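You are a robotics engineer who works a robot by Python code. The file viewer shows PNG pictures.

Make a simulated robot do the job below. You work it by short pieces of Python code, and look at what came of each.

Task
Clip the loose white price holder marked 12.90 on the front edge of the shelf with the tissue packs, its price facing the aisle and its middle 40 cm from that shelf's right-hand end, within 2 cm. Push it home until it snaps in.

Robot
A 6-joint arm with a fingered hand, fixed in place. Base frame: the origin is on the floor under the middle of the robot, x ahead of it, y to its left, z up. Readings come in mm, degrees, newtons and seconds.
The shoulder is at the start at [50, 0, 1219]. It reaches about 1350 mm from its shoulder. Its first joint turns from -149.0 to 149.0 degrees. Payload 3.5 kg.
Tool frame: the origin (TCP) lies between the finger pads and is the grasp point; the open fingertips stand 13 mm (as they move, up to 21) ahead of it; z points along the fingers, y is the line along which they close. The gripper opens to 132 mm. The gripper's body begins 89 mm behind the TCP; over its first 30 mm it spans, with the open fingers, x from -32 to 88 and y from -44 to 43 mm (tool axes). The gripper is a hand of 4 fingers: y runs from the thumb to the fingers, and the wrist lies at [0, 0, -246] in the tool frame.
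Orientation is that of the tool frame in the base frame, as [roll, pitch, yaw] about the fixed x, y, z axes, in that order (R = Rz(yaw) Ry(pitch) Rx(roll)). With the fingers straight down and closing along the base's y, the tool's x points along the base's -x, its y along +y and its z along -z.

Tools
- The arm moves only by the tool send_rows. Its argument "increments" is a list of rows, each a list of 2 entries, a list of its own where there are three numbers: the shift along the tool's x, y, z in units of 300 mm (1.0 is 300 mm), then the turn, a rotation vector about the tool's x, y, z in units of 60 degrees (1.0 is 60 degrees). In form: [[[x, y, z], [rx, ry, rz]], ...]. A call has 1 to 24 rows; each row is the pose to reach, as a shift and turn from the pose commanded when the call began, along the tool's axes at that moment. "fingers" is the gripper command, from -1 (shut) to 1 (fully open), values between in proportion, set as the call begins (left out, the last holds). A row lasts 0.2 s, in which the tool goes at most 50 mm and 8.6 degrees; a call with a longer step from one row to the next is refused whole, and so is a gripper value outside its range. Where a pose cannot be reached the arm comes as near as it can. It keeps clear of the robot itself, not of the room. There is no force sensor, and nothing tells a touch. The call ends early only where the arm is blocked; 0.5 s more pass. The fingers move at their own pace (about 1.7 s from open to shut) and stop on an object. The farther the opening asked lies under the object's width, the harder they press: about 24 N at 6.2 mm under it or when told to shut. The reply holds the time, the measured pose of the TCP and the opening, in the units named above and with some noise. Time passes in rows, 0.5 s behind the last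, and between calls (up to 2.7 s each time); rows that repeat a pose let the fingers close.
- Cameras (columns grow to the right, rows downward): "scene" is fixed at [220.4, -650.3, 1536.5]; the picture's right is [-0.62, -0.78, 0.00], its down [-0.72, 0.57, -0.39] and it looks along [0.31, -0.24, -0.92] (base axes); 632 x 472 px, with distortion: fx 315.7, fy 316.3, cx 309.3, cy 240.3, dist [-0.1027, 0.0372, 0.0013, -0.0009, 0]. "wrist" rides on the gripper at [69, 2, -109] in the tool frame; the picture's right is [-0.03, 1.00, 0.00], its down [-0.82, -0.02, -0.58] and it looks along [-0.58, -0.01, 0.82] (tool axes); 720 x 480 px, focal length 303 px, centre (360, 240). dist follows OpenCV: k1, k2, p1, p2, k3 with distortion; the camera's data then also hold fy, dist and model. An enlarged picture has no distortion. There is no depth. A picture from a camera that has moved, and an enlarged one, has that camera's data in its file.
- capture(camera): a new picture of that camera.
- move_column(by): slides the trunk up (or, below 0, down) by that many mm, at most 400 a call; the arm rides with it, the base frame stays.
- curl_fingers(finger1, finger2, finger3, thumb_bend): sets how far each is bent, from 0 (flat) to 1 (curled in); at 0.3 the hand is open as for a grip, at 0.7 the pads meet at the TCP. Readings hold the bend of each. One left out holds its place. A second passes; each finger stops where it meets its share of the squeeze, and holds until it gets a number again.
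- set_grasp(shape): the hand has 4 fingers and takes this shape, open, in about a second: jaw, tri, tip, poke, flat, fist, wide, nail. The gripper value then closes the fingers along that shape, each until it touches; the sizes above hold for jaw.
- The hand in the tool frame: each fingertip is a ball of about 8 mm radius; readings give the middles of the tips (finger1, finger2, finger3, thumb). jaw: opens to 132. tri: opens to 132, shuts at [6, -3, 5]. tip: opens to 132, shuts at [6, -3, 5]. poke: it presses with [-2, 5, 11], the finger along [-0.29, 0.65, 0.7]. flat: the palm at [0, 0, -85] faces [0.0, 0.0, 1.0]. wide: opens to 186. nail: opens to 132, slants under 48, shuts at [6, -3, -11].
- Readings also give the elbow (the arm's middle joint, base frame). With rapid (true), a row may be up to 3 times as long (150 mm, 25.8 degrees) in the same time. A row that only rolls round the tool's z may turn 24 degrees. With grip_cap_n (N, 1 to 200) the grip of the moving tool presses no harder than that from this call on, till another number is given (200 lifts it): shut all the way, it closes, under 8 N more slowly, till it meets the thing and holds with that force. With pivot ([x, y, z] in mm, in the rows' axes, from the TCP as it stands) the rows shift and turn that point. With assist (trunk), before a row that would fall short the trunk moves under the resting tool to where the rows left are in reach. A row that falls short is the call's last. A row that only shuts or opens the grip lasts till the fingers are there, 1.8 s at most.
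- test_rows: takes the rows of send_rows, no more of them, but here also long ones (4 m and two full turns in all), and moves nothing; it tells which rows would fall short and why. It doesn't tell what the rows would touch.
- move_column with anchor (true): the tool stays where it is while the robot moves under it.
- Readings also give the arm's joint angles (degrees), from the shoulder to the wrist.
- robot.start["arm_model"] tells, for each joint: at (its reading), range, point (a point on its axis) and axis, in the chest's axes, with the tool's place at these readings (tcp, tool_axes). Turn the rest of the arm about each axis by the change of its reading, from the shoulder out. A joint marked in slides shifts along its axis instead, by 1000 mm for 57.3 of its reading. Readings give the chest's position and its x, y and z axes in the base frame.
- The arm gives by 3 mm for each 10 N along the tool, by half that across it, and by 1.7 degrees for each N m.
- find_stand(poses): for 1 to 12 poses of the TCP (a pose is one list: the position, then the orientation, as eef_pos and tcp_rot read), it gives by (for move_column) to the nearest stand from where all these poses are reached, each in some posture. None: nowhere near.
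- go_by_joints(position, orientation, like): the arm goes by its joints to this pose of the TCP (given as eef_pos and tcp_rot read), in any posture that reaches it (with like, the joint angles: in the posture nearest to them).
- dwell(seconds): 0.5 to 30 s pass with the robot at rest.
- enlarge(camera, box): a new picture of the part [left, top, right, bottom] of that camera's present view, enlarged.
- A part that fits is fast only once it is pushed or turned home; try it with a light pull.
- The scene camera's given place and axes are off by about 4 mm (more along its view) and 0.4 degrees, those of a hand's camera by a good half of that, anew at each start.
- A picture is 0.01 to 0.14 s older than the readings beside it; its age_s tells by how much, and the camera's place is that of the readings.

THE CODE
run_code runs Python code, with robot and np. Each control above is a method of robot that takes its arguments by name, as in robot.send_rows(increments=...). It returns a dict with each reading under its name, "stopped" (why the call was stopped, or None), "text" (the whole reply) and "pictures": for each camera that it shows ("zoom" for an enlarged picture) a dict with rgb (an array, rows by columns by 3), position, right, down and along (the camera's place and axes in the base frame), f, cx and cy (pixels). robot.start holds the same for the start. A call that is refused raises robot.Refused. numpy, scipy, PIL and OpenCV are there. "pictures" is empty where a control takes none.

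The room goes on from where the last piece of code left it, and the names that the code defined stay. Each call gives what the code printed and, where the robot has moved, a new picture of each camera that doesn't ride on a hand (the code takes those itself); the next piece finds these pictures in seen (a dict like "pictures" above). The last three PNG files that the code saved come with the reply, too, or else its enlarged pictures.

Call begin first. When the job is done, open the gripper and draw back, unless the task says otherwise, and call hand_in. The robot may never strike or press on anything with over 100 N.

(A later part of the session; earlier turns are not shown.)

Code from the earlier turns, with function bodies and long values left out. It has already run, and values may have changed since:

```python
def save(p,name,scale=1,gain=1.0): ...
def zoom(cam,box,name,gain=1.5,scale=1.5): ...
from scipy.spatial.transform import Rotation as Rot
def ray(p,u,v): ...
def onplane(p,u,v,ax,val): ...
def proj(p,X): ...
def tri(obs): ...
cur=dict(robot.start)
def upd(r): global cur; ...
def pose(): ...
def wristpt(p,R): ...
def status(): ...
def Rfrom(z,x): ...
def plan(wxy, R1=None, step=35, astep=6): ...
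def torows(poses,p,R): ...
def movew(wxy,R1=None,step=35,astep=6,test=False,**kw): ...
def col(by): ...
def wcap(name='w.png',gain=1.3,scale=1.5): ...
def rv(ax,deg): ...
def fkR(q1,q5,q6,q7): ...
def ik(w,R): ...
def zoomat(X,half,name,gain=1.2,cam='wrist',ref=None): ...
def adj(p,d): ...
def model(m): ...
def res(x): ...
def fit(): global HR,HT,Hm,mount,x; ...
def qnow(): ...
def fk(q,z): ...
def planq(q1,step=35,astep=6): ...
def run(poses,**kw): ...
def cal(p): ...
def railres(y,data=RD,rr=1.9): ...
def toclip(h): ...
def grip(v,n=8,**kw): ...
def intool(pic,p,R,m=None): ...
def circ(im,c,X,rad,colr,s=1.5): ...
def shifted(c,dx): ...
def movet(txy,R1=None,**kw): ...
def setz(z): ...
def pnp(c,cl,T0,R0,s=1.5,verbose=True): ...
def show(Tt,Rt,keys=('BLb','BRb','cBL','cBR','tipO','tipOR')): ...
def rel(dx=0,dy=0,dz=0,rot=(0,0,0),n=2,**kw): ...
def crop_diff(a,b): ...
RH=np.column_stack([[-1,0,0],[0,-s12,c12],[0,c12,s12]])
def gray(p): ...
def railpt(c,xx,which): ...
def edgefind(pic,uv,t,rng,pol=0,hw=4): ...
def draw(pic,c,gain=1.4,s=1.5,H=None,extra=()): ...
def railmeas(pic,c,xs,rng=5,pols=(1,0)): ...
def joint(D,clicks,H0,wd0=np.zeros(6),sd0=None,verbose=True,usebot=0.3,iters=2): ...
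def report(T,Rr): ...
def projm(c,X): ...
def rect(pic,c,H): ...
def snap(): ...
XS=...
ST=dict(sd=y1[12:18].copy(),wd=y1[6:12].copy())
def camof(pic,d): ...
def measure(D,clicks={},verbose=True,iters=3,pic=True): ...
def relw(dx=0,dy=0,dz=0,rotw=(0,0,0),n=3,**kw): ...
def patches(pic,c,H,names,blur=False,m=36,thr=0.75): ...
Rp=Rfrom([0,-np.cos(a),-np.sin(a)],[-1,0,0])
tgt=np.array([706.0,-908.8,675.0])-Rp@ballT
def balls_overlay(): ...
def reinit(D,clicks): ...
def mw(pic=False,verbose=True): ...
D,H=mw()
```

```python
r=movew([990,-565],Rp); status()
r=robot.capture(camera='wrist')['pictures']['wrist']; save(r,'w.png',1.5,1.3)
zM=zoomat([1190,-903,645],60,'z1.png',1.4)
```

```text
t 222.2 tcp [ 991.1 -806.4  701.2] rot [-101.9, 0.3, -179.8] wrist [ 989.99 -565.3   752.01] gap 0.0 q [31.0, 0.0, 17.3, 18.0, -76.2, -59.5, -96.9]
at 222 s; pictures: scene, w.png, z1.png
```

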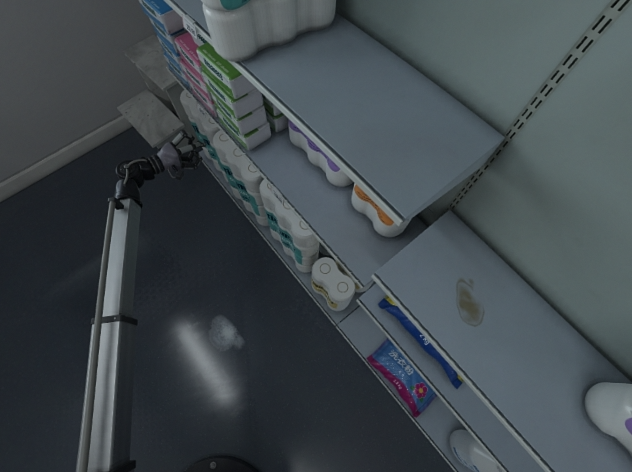

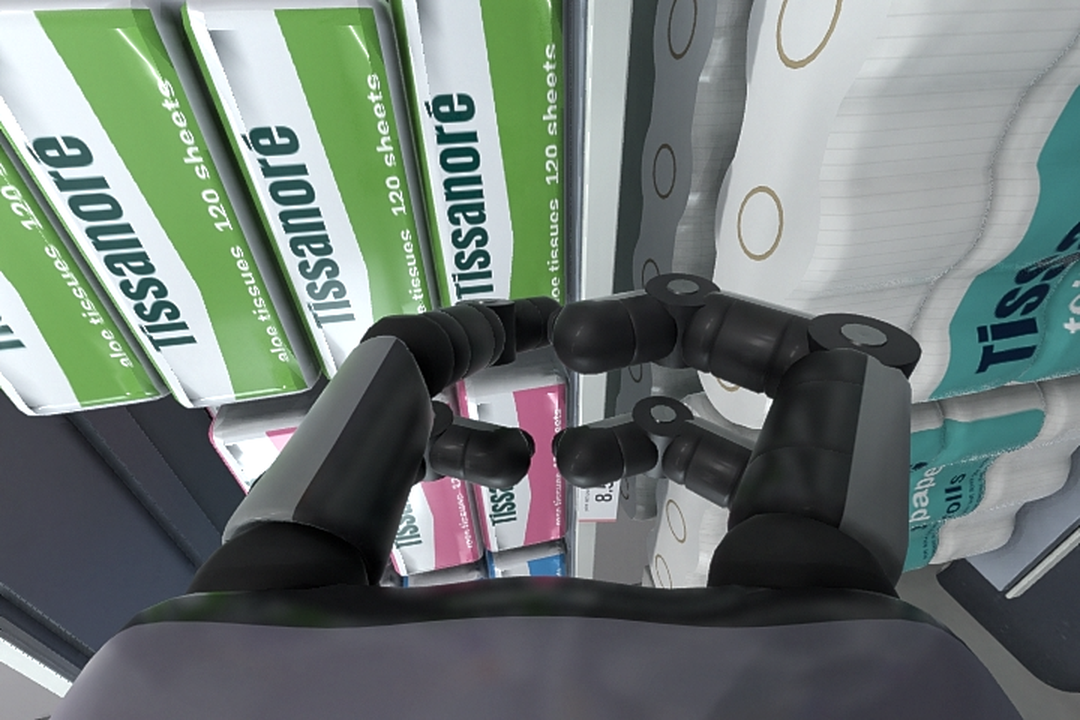

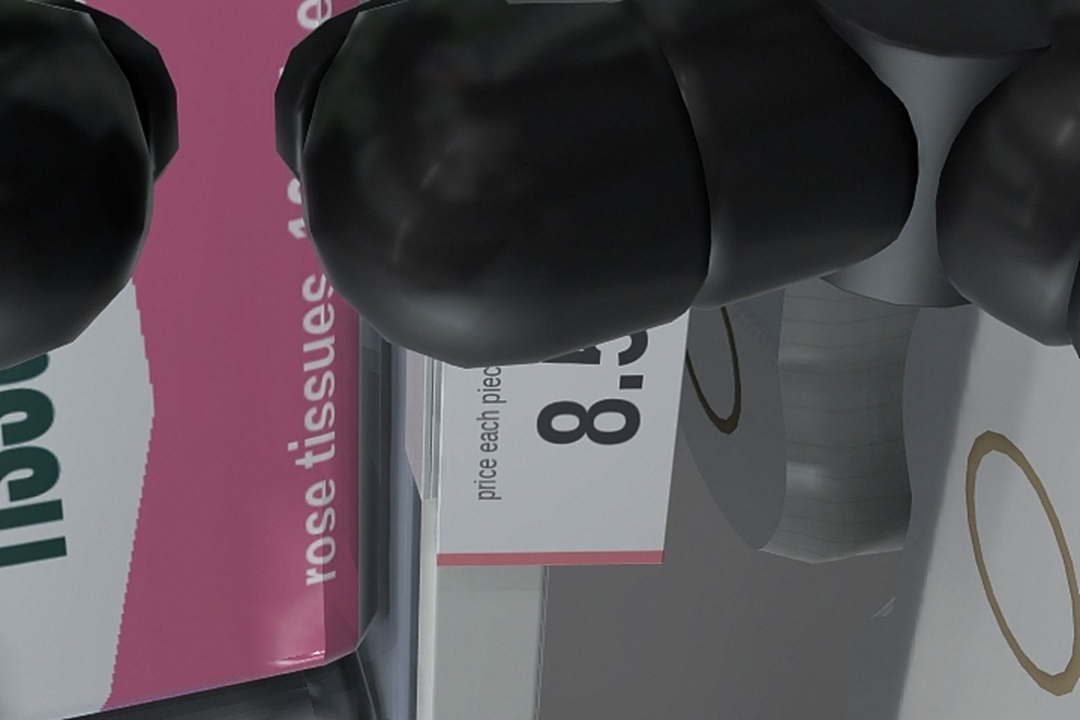

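```python
r=upd(robot.set_grasp(shape='jaw')); upd(robot.dwell(seconds=1.0))
X850=onplane(cal(zM),438/1.5,566/1.5,1,-903.7); print(X850)
X850=X850-[35,0,0]
zM=zoomat(X850-[0,0,12],45,'z1.png',1.4); pM=pose()[0]
r=movew([990-(X850[0]-705),-565],Rp); status()
zO=zoomat([705,-903.7,X850[2]-12],45,'z2.png',1.4)
```

```text
[1236.1  -903.7   656.38]
t 227.6 tcp [ 493.5 -803.8  700.7] rot [-102.1, -0.2, 180.0] wrist [ 493.68 -562.87  752.35] gap 130.9 q [51.8, 0.0, 6.5, 7.1, -70.9, -39.8, -105.0]
at 228 s; pictures: scene, z1.png, z2.png
```

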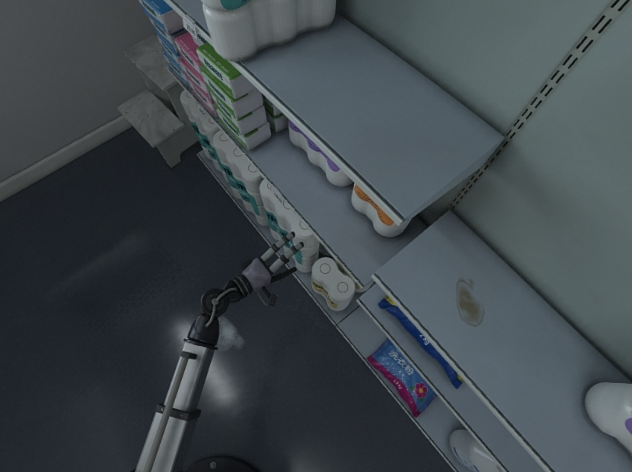

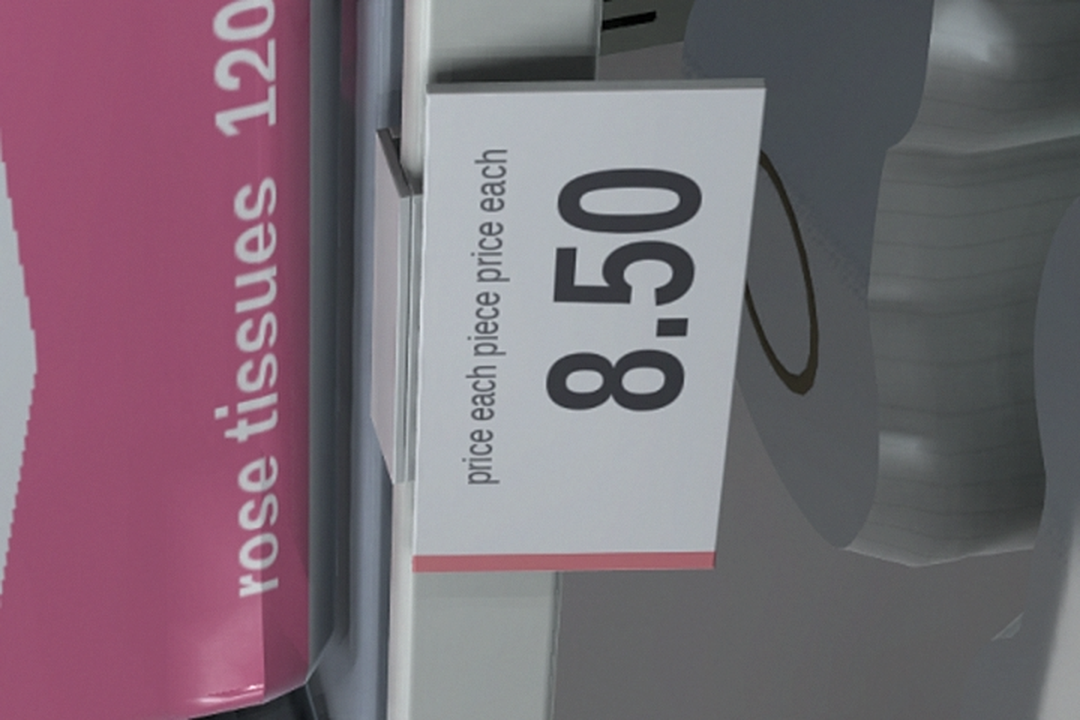

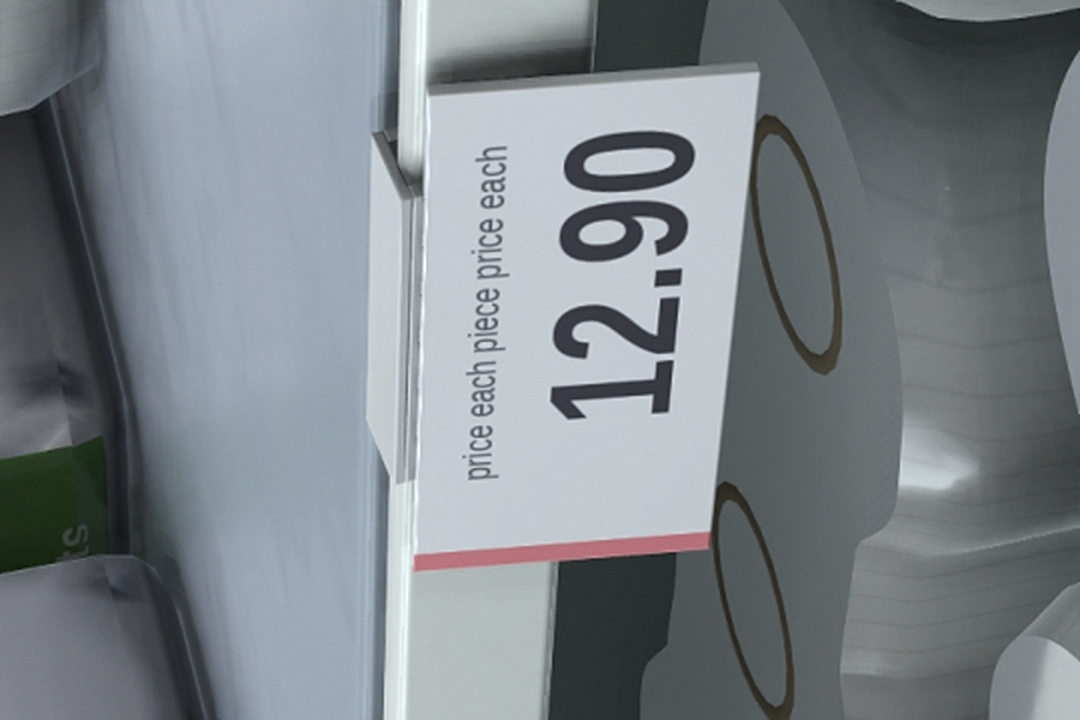

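```python
r=upd(robot.set_grasp(shape='nail')); grip(-0.32,n=10,grip_cap_n=6)
movet(tgt+[0,60,0],Rp,step=25); setz(643); status()
movet(tgt+[0,-1.0,0],Rp,step=8); status()
ST['H']=(np.array([705,-904.0,658.0]),Rot.from_rotvec([np.radians(-4.2),0,0]).as_matrix()@RH)
D,H=mw(pic=True)
def ballpos(D):
    cw=adj(D['wh'],mount+ST['wd']/0.7); p,R=pose()
    o,d1=ray(cw,219/1.5,288/1.5); _,d2=ray(cw,279/1.5,575/1.5)
    ab=np.linalg.lstsq(np.column_stack([d1,-d2]),36*R[:,0],rcond=None)[0]; print('balls',o+ab[0]*d1,o+ab[1]*d2,'by readings',p+R@[18,-30.7,-11],p+R@[-18,-30.7,-11])
ballpos(D)
```

```text
t 236.1 tcp [ 705.3 -853.7  641.5] rot [-101.7, 0.4, 180.0] wrist [ 704.95 -612.42  691.47] gap 43.1 q [43.1, 0.0, 11.7, 12.2, -74.1, -48.1, -100.5]
t 237.9 tcp [ 705.3 -914.1  641.9] rot [-102.1, -0.1, 179.7] wrist [ 706.65 -673.18  693.55] gap 43.1 q [45.7, 0.0, 12.9, 13.5, -72.9, -45.8, -102.2]
cost 0.9 107 patches 9 ['d2', 'd9', 'd0', 'p4', 'p5'] in-hand change [ 0.19  0.37 -0.72  0.07  0.04  0.09] wd [ 0.35 -0.25  0.07 -0.03 -0.05  0.11]
end -21 mouth y offset -0.26 back tip above rail -8.54 front tip -7.92 to seat 0.06
end 21 mouth y offset -0.30 back tip above rail -8.57 front tip -7.95 to seat 0.03
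x 704.7569496809145 rot err (base xyz) [-4.24 -0.04  0.05]
balls [ 685.32 -909.02  672.62] [ 721.31 -909.23  672.29] by readings [ 687.38 -909.69  674.26] [ 723.38 -909.87  674.19]
at 238 s; pictures: scene, o2.png, z1.png
```

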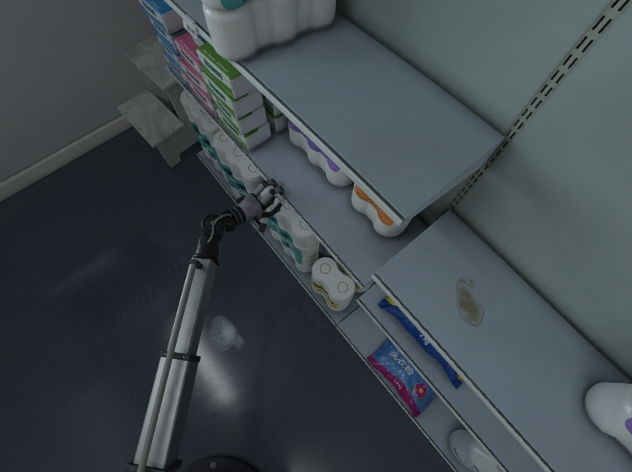

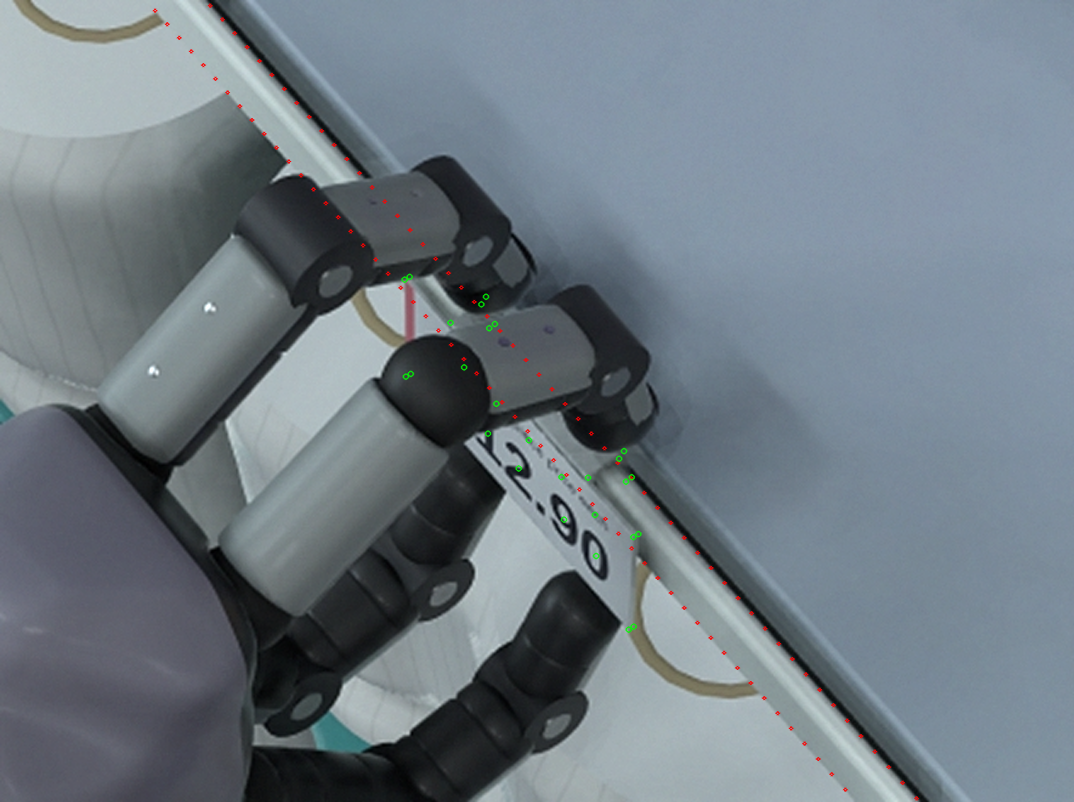

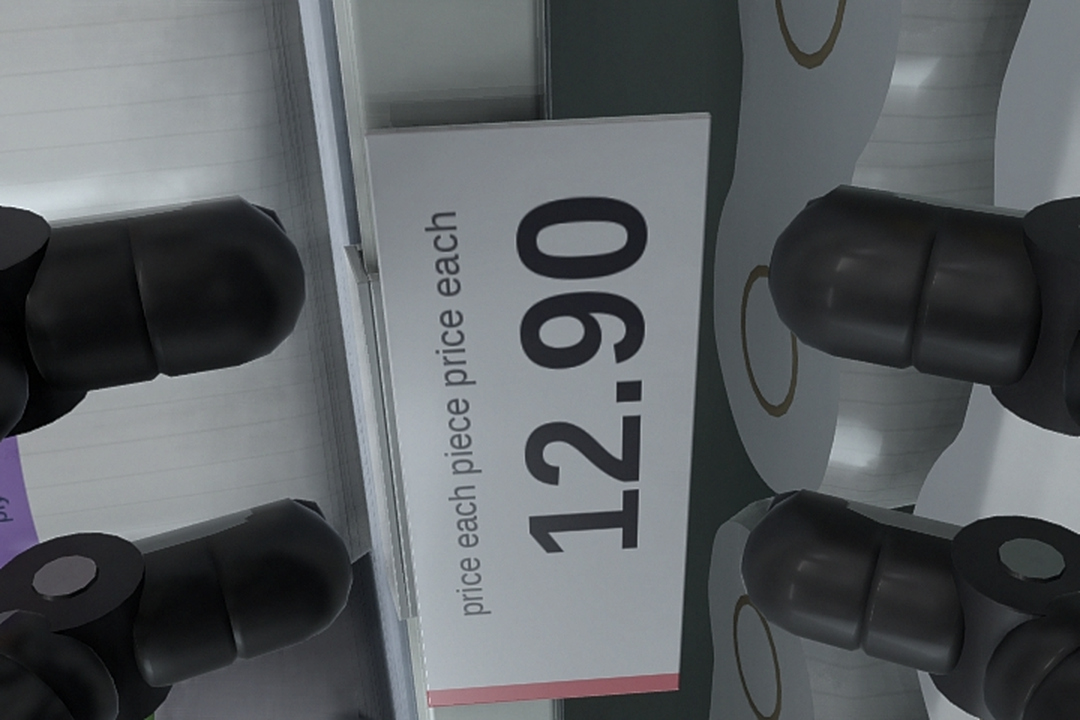

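```python
col(1.0)
grip(-1,n=12,grip_cap_n=6); status(); print(cur['fingertips'])
D,H=mw(); save(D['wh'],'z2.png',1.5,1.3)
for d in (2,2):
    col(d); upd(robot.dwell(seconds=0.5)); status(); print(cur['fingertips'])
    D,H=mw(pic=True)
```

```text
t 241.4 tcp [ 706.3 -915.9  643.7] rot [-101.7, -0.1, 179.9] wrist [ 706.81 -674.62  693.67] gap 24.1 q [45.8, 0.0, 13.0, 13.5, -73.5, -45.6, -101.9]
[[18.3, 15.0, -10.8], [-18.1, 16.7, -12.1], [-18.9, -21.6, -10.6], [19.4, -22.8, -11.3]]
cost 1.4 109 patches 9 ['d2', 'd9', 'd0', 'p4', 'p5'] in-hand change [-1.89  1.32  0.98 -9.29 -0.41  1.8 ] wd [ 0.37 -0.47 -0.06  0.04 -0.01  0.06]
end -21 mouth y offset 0.32 back tip above rail -8.94 front tip -7.42 to seat 0.10
end 21 mouth y offset 0.32 back tip above rail -7.65 front tip -6.13 to seat 1.38
x 705.8638233008604 rot err (base xyz) [ 5.08  1.76 -0.08]
t 242.8 tcp [ 706.1 -916.3  645.4] rot [-101.7, -0.1, 179.8] wrist [ 707.03 -675.02  695.37] gap 20.7 q [45.8, 0.0, 13.0, 13.5, -73.6, -45.6, -101.9]
[[18.2, 13.0, -11.4], [-18.1, 16.0, -10.8], [-18.5, -20.1, -10.5], [19.7, -21.1, -10.2]]
cost 1.2 111 patches 9 ['d2', 'd9', 'd0', 'p4', 'p5'] in-hand change [-0.29  0.01 -0.76 -0.08  0.07  0.13] wd [ 0.32 -0.58  0.33  0.01 -0.04  0.09]
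end -21 mouth y offset 0.37 back tip above rail -8.93 front tip -7.40 to seat 0.11
end 21 mouth y offset 0.32 back tip above rail -7.63 front tip -6.10 to seat 1.41
x 705.1268483506174 rot err (base xyz) [ 5.18  1.78 -0.01]
t 243.9 tcp [ 706.  -917.4  646.4] rot [-101.6, -0.3, 179.8] wrist [ 707.1  -676.04  695.94] gap 19.3 q [45.8, 0.0, 13.0, 13.5, -73.7, -45.7, -101.8]
[[18.5, 13.9, -11.2], [-18.1, 16.0, -10.8], [-17.6, -18.5, -10.7], [18.5, -20.0, -11.2]]
cost 1.2 112 patches 9 ['d2', 'd9', 'd0', 'p4', 'p5'] in-hand change [-0.13  1.14  0.51 -0.01  0.07  0.23] wd [ 0.14 -0.42 -0.11  0.04 -0.04  0.08]
end -21 mouth y offset 0.43 back tip above rail -8.89 front tip -7.36 to seat 0.15
end 21 mouth y offset 0.31 back tip above rail -7.50 front tip -5.97 to seat 1.54
x 705.870560180573 rot err (base xyz) [5.21 1.9  0.07]
at 244 s; pictures: scene, z2.png, o2.png, z1.png
```

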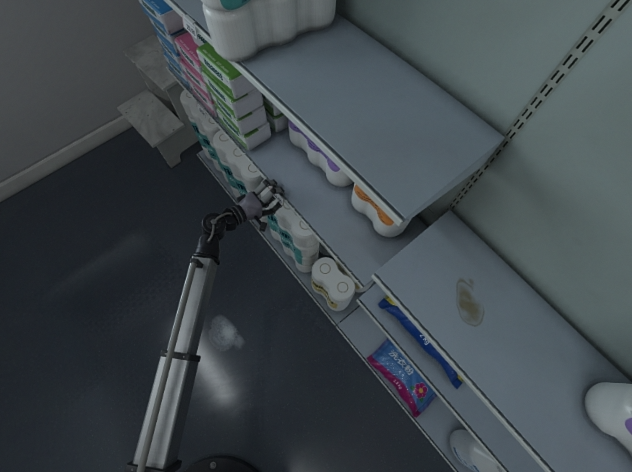

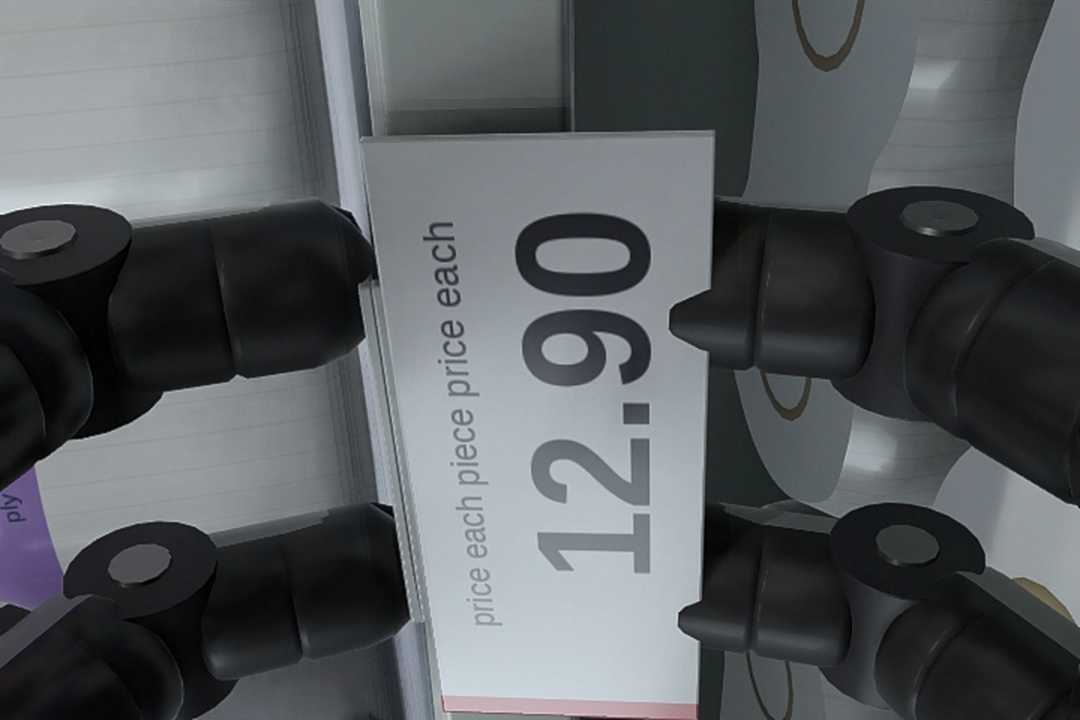

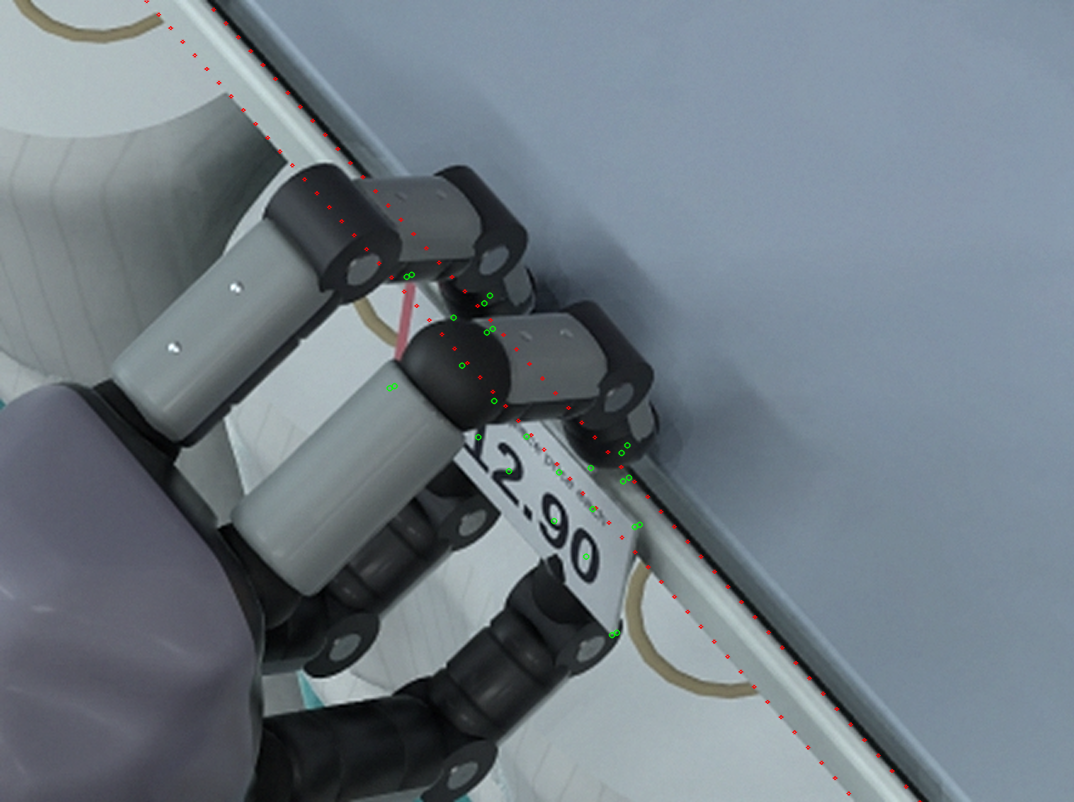

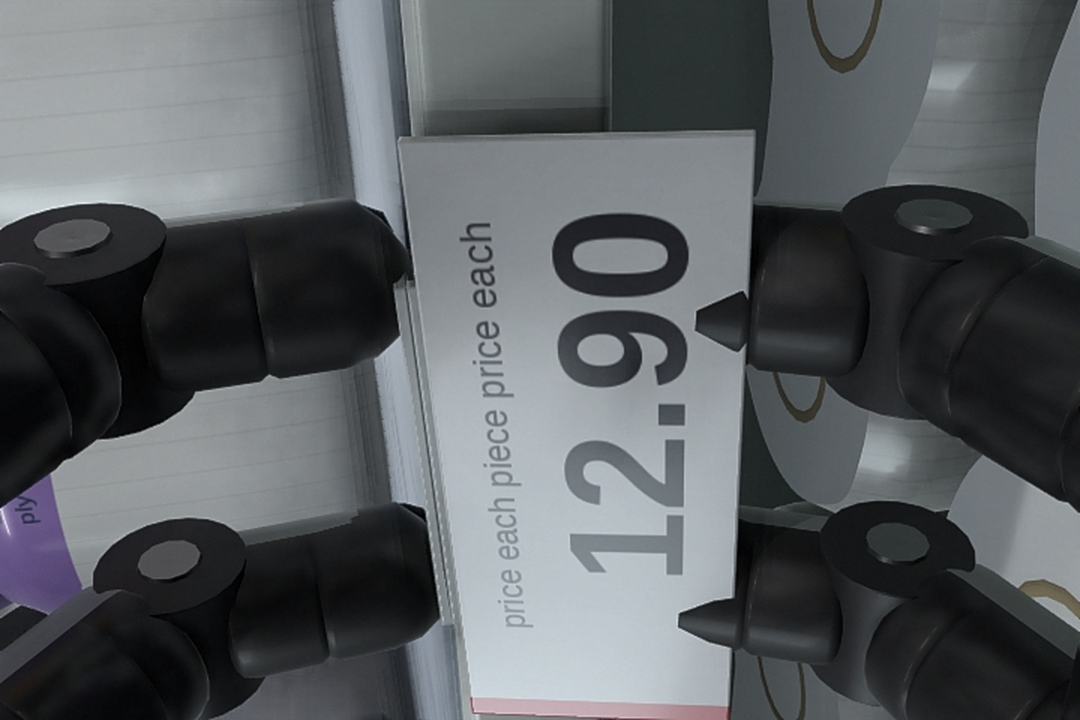

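```python
col(-4); status()
grip(-0.32,n=12); status(); print(cur['fingertips'])
D,H=mw(pic=True)
```

```text
t 244.6 tcp [ 704.4 -916.3  643.8] rot [-101.6, -0.3, 179.9] wrist [ 705.08 -674.93  693.34] gap 19.9 q [45.8, 0.0, 13.0, 13.5, -73.6, -45.6, -101.9]
t 247.9 tcp [ 704.4 -913.5  641.6] rot [-102.1, -0.1, 179.8] wrist [ 705.33 -672.58  693.25] gap 43.5 q [45.7, 0.0, 12.9, 13.4, -72.9, -45.7, -102.3]
[[17.6, 29.8, -10.6], [-18.2, 29.9, -11.3], [-18.0, -30.3, -11.4], [18.8, -31.4, -11.4]]
cost 1.4 109 patches 9 ['d2', 'd9', 'd0', 'p4', 'p5'] in-hand change [ 2.06  0.03 -1.44  9.67  0.27 -1.82] wd [-0.27 -0.62  0.62  0.05 -0.06  0.08]
end -21 mouth y offset -0.32 back tip above rail -8.52 front tip -7.93 to seat 0.07
end 21 mouth y offset -0.29 back tip above rail -8.54 front tip -7.95 to seat 0.05
x 704.8339566951206 rot err (base xyz) [-4.46 -0.03 -0.04]
at 248 s; pictures: scene, o2.png, z1.png
```

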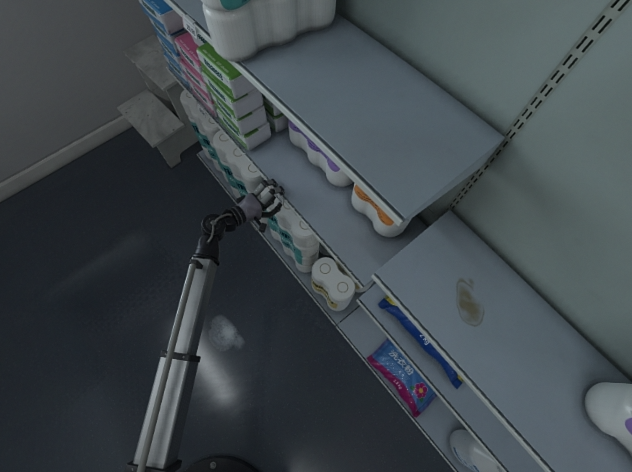

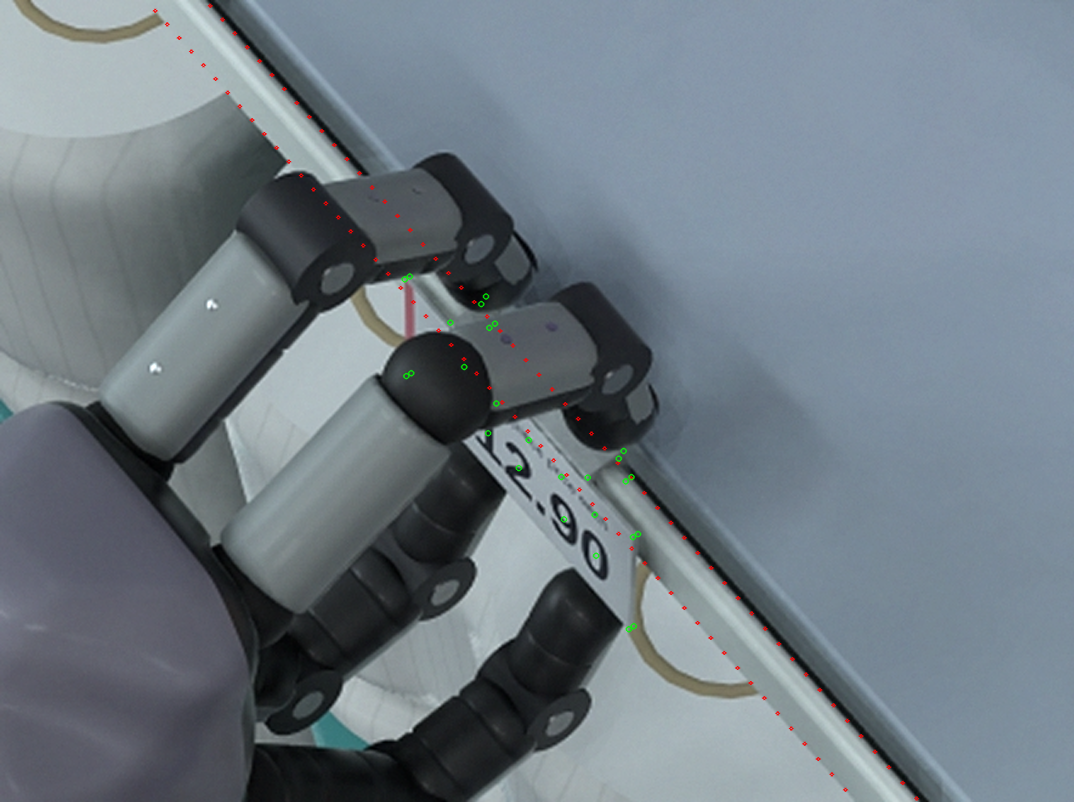

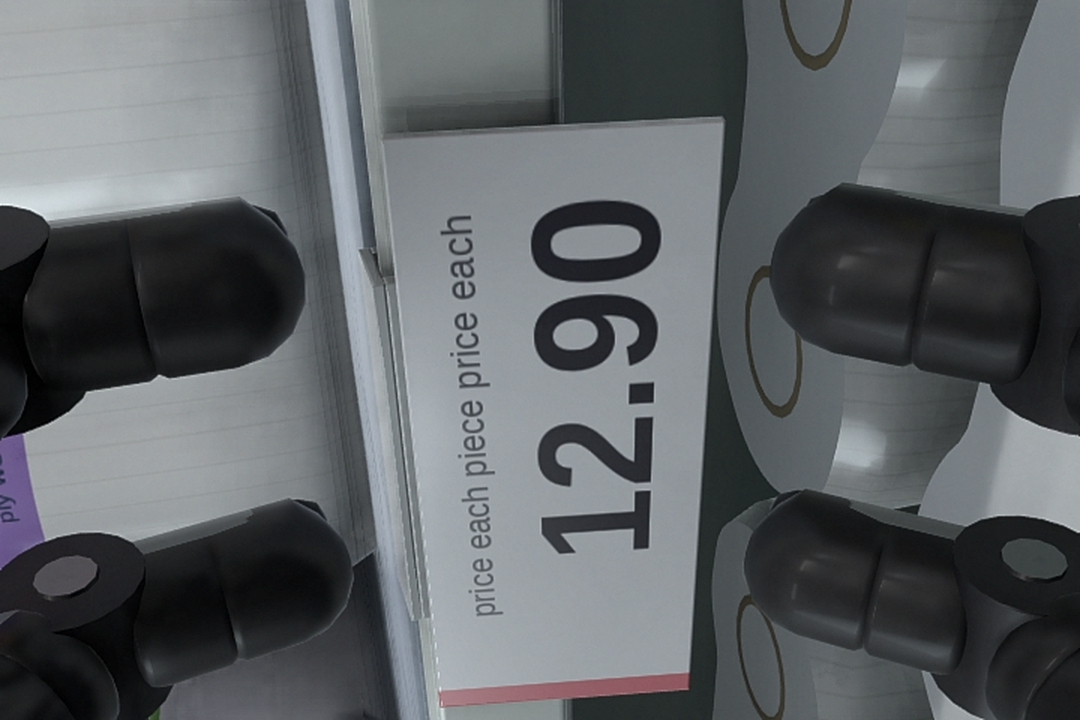

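```python
grip(-0.32,n=2,grip_cap_n=200)
def st2():
    p,R=pose(); print('tcp',p,'rot',cur['tcp_rot'],'chest z',cur['chest position'][2],'tcp-chest %.1f'%(p[2]-cur['chest position'][2]),'q',cur['joint angles'][4:],'gap',cur['finger_gap'],cur['fingertips'])
st2()
for d in (9,3,3,3):
    col(-d); upd(robot.dwell(seconds=0.7)); st2()
    D,H=mw(pic=True)
```

```text
tcp [ 704.4 -913.5  641.6] rot [-102.1, -0.1, 179.8] chest z 692.9 tcp-chest -51.3 q [-72.9, -45.7, -102.3] gap 43.5 [[17.6, 29.8, -10.6], [-18.2, 29.9, -11.3], [-18.0, -30.3, -11.4], [18.8, -31.4, -11.4]]
tcp [ 706.  -914.8  635.3] rot [-102.2, -0.3, 180.0] chest z 685.4 tcp-chest -50.1 q [-72.8, -45.8, -102.5] gap 42.7 [[18.0, 21.7, -12.7], [-18.1, 21.8, -12.0], [-18.2, -30.4, -9.9], [19.1, -29.4, -10.6]]
cost 5.4 103 patches 9 ['d2', 'd9', 'd0', 'p4', 'p5'] in-hand change [-0.2   0.05  0.02 -5.52  0.45  0.13] wd [-0.16 -0.36  0.13  0.01  0.15 -0.26]
end -21 mouth y offset 0.27 back tip above rail -9.43 front tip -8.30 to seat -0.55
end 21 mouth y offset -0.08 back tip above rail -9.20 front tip -8.07 to seat -0.32
x 704.7491631896555 rot err (base xyz) [1.04 0.32 0.48]
tcp [ 704.8 -913.8  631.3] rot [-101.9, -0.3, 179.9] chest z 681.6 tcp-chest -50.3 q [-73.2, -45.7, -102.2] gap 44.7 [[18.3, 24.7, -10.6], [-18.0, 25.9, -11.2], [-18.0, -33.0, -10.2], [19.2, -32.8, -9.7]]
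cost 1.3 97 patches 9 ['d2', 'd9', 'd0', 'p4', 'p5'] in-hand change [ 0.75  1.08 -0.54 -1.16 -0.02 -0.33] wd [-0.54 -0.82  0.89  0.04 -0.05  0.07]
end -21 mouth y offset 0.20 back tip above rail -9.56 front tip -8.31 to seat -0.63
end 21 mouth y offset -0.04 back tip above rail -9.61 front tip -8.37 to seat -0.68
x 705.0592797013602 rot err (base xyz) [ 2.2  -0.07  0.32]
tcp [ 705.6 -912.1  629. ] rot [-102.0, -0.4, 179.9] chest z 678.8 tcp-chest -49.8 q [-73.2, -45.8, -102.4] gap 44.8 [[18.3, 24.7, -10.6], [-18.0, 25.9, -11.2], [-17.8, -34.7, -9.6], [18.8, -34.7, -9.5]]
cost 1.5 96 patches 9 ['d2', 'd9', 'd0', 'p4', 'p5'] in-hand change [-1.05  0.5   0.74 -0.03  0.09  0.11] wd [ 1.05  0.03 -0.46  0.01 -0.02  0.11]
end -21 mouth y offset 0.27 back tip above rail -9.50 front tip -8.25 to seat -0.57
end 21 mouth y offset -0.02 back tip above rail -9.57 front tip -8.32 to seat -0.63
x 705.5931575734611 rot err (base xyz) [ 2.27 -0.08  0.4 ]
tcp [ 705.  -911.2  627.7] rot [-101.6, -0.5, 179.9] chest z 676.9 tcp-chest -49.2 q [-73.5, -45.7, -102.2] gap 44.8 [[18.3, 24.7, -10.6], [-18.0, 25.9, -11.2], [-17.5, -35.5, -9.0], [19.5, -35.8, -10.0]]
cost 2.1 88 patches 9 ['d9', 'd0', 'p4', 'p5'] in-hand change [ 0.27  0.01 -0.57  0.34 -0.1   0.09] wd [-0.54 -0.29  0.08  0.14 -0.03  0.03]
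end -21 mouth y offset 0.15 back tip above rail -9.17 front tip -7.95 to seat -0.25
end 21 mouth y offset 0.02 back tip above rail -9.16 front tip -7.95 to seat -0.25
x 704.8171821850999 rot err (base xyz) [1.93 0.01 0.18]
at 254 s; pictures: scene, o2.png, z1.png
```

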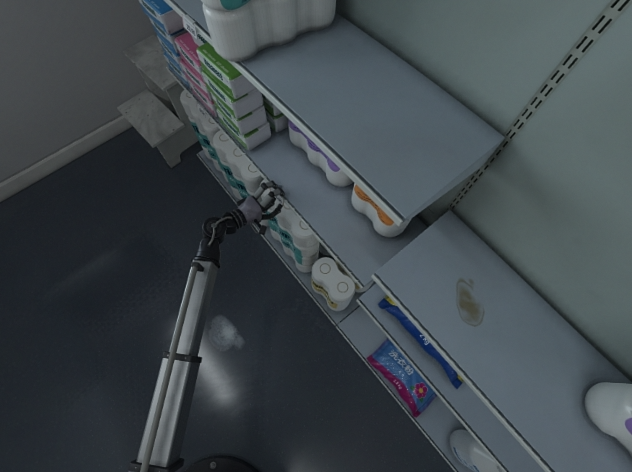

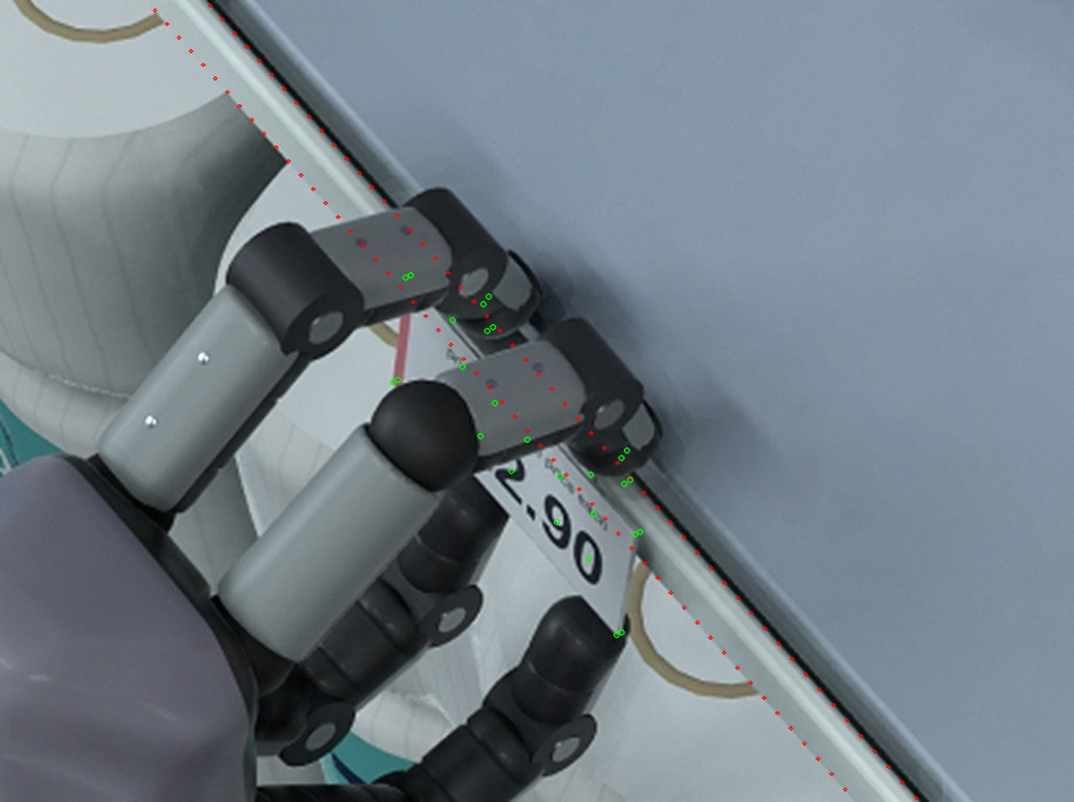

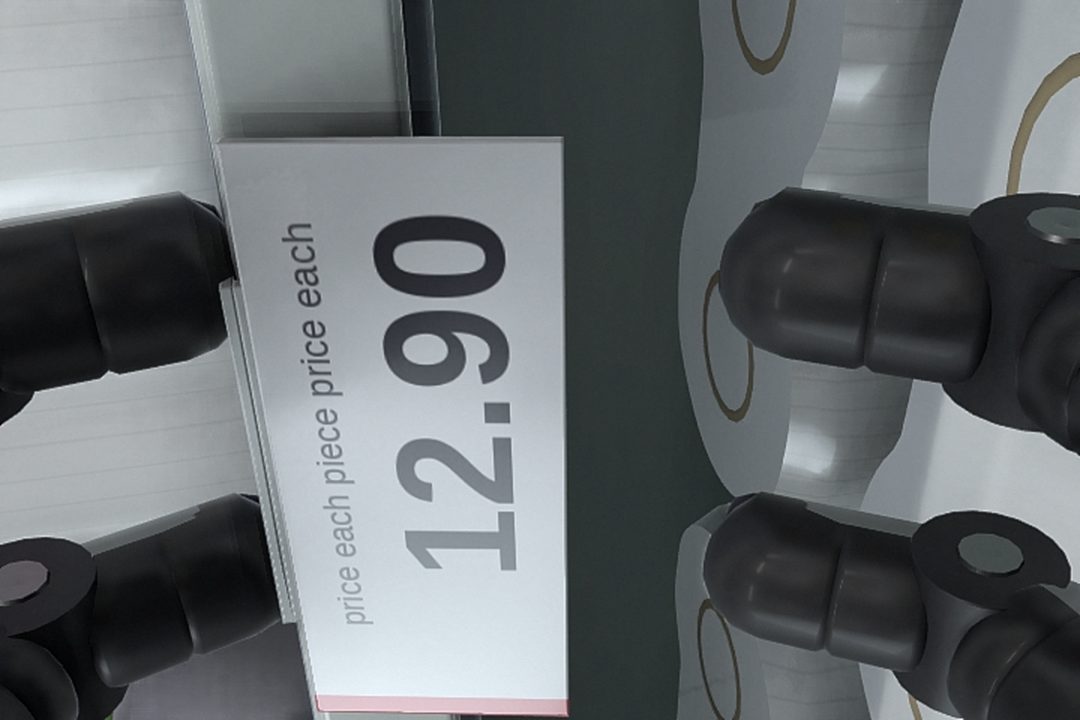

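```python
col(16); upd(robot.dwell(seconds=1.5)); st2()
D,H=mw(pic=True)
```

```text
tcp [ 706.1 -914.9  639.3] rot [-102.0, -0.2, 179.7] chest z 691.0 tcp-chest -51.7 q [-73.2, -45.7, -102.1] gap 42.9 [[18.2, 29.9, -11.0], [-18.0, 31.1, -11.0], [-17.9, -30.5, -11.6], [19.5, -29.7, -11.0]]
cost 4.5 87 patches 9 ['d2', 'd9', 'd0', 'p4', 'p5'] in-hand change [ 1.08  0.76  0.96  6.43 -0.08 -0.03] wd [ 1.04 -0.19  0.03 -0.02 -0.03  0.13]
end -21 mouth y offset -0.75 back tip above rail -10.35 front tip -9.76 to seat -1.76
end 21 mouth y offset -0.82 back tip above rail -10.45 front tip -9.86 to seat -1.86
x 705.8965546627476 rot err (base xyz) [-4.45 -0.14  0.08]
at 256 s; pictures: scene, o2.png, z1.png
```

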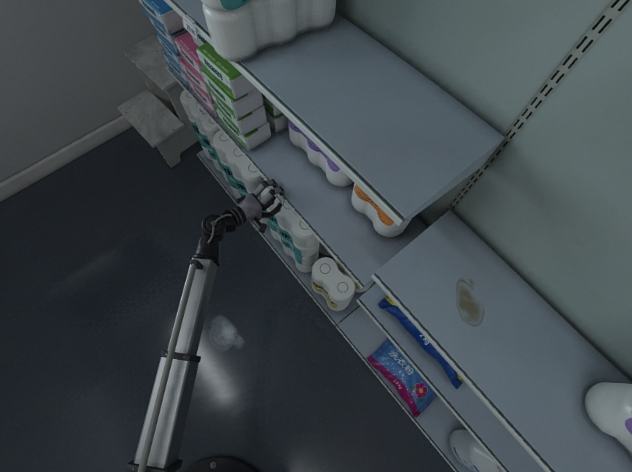

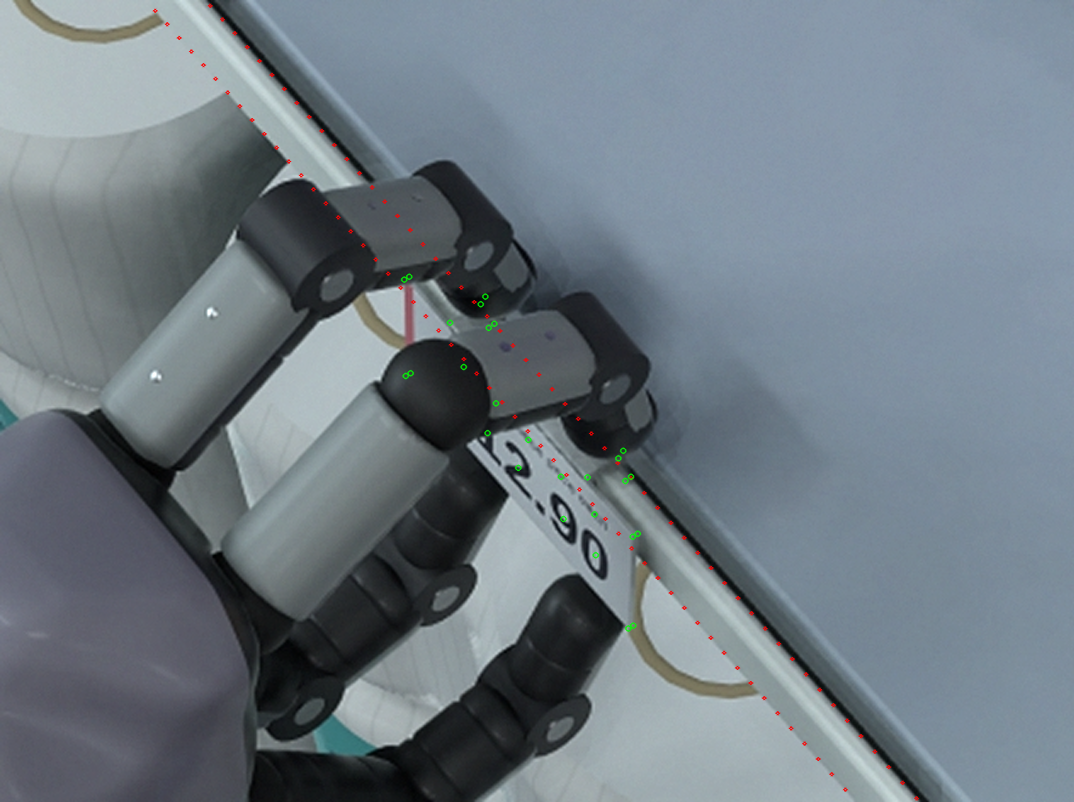

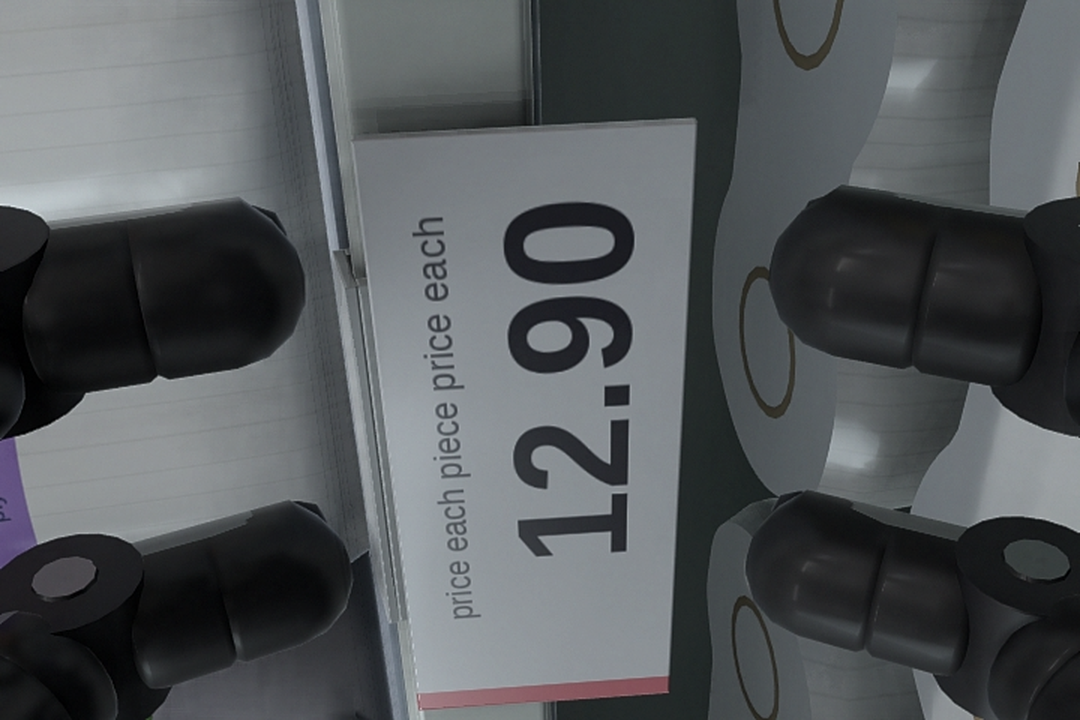

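```python
col(4); relw(dy=120,n=8); col(70); status()
r=upd(robot.set_grasp(shape='jaw')); grip(0.33,n=8); print(cur['finger_gap'],cur['fingertips'])
a=np.radians(18); Ra=Rfrom([0,-np.cos(a),-np.sin(a)],[0,0,1])
tA=np.array([705,-900.0,632.5])-Ra@np.array([18,0,5.]); wA=wristpt(tA,Ra); print(tA,wA,ik(wA,Ra)[0])
q=ik(wA+[0,110,0],Ra)[0]; print(q,qnow())
ps=planq(q,step=25,astep=7); T=np.array([b[0] for b in ps]); print(len(ps),T.min(0),T.max(0))
```

```text
t 260.4 tcp [ 704.5 -794.3  713.9] rot [-102.2, -0.2, 179.7] wrist [ 705.94 -553.47  765.97] gap 42.9 q [40.2, 0.0, 10.6, 11.1, -74.3, -51.1, -100.2]
87.8 [[17.9, 52.3, 6.3], [-16.9, 52.1, 4.9], [-17.8, -51.6, 5.4], [18.6, -52.4, 6.0]]
[ 705.   -889.68  616.93] [ 705.   -655.34  693.07] [ 44.95 927.61 -65.34 -47.79 162.86]
[ 39.72 853.46 -67.1  -52.58 165.6 ] [  40.09  859.33  -74.29  -51.32 -100.17]
39 [ 704.45 -793.86  689.93] [ 705.   -779.68  713.38]
at 264 s; pictures: scene
```

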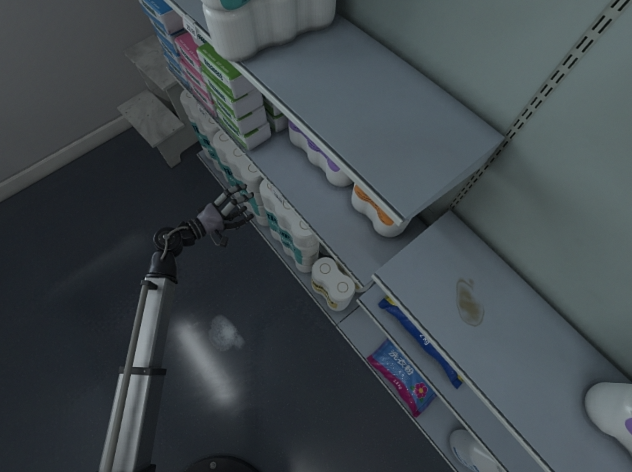

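```python
run(ps); status()
setz(tA[2]); status()
movet(tA+[0,15,0],Ra,step=12); status()
movet(tA,Ra,step=5); status()
Wq=wcap('w.png',1.3)
zq=zoomat([705,-903,645],135,'z1.png',1.3)
zS=zoomat([705,-903,650],30,'z3.png',1.8,cam='scene')
```

```text
t 272.8 tcp [ 706.2 -778.4  690.5] rot [180.0, -71.9, -89.5] wrist [ 704.16 -544.2   767.05] gap 87.8 q [39.8, 0.0, 10.5, 10.9, -66.9, -52.3, 165.3]
t 274.1 tcp [ 705.9 -780.8  617.1] rot [179.4, -71.8, -89.0] wrist [ 704.39 -546.73  694.06] gap 87.8 q [39.9, 0.0, 10.5, 10.8, -66.8, -52.2, 165.1]
t 276.1 tcp [ 705.9 -873.8  614.9] rot [179.4, -72.2, -89.5] wrist [ 706.43 -639.19  690.22] gap 87.8 q [44.3, 0.0, 12.3, 12.7, -65.8, -48.6, 163.2]
t 277.2 tcp [ 703.5 -889.7  616.3] rot [-179.0, -72.1, -91.1] wrist [ 703.7  -655.22  692.02] gap 87.8 q [45.1, 0.0, 12.6, 12.9, -65.5, -47.6, 163.2]
at 277 s; pictures: scene, w.png, z1.png, z3.png
```

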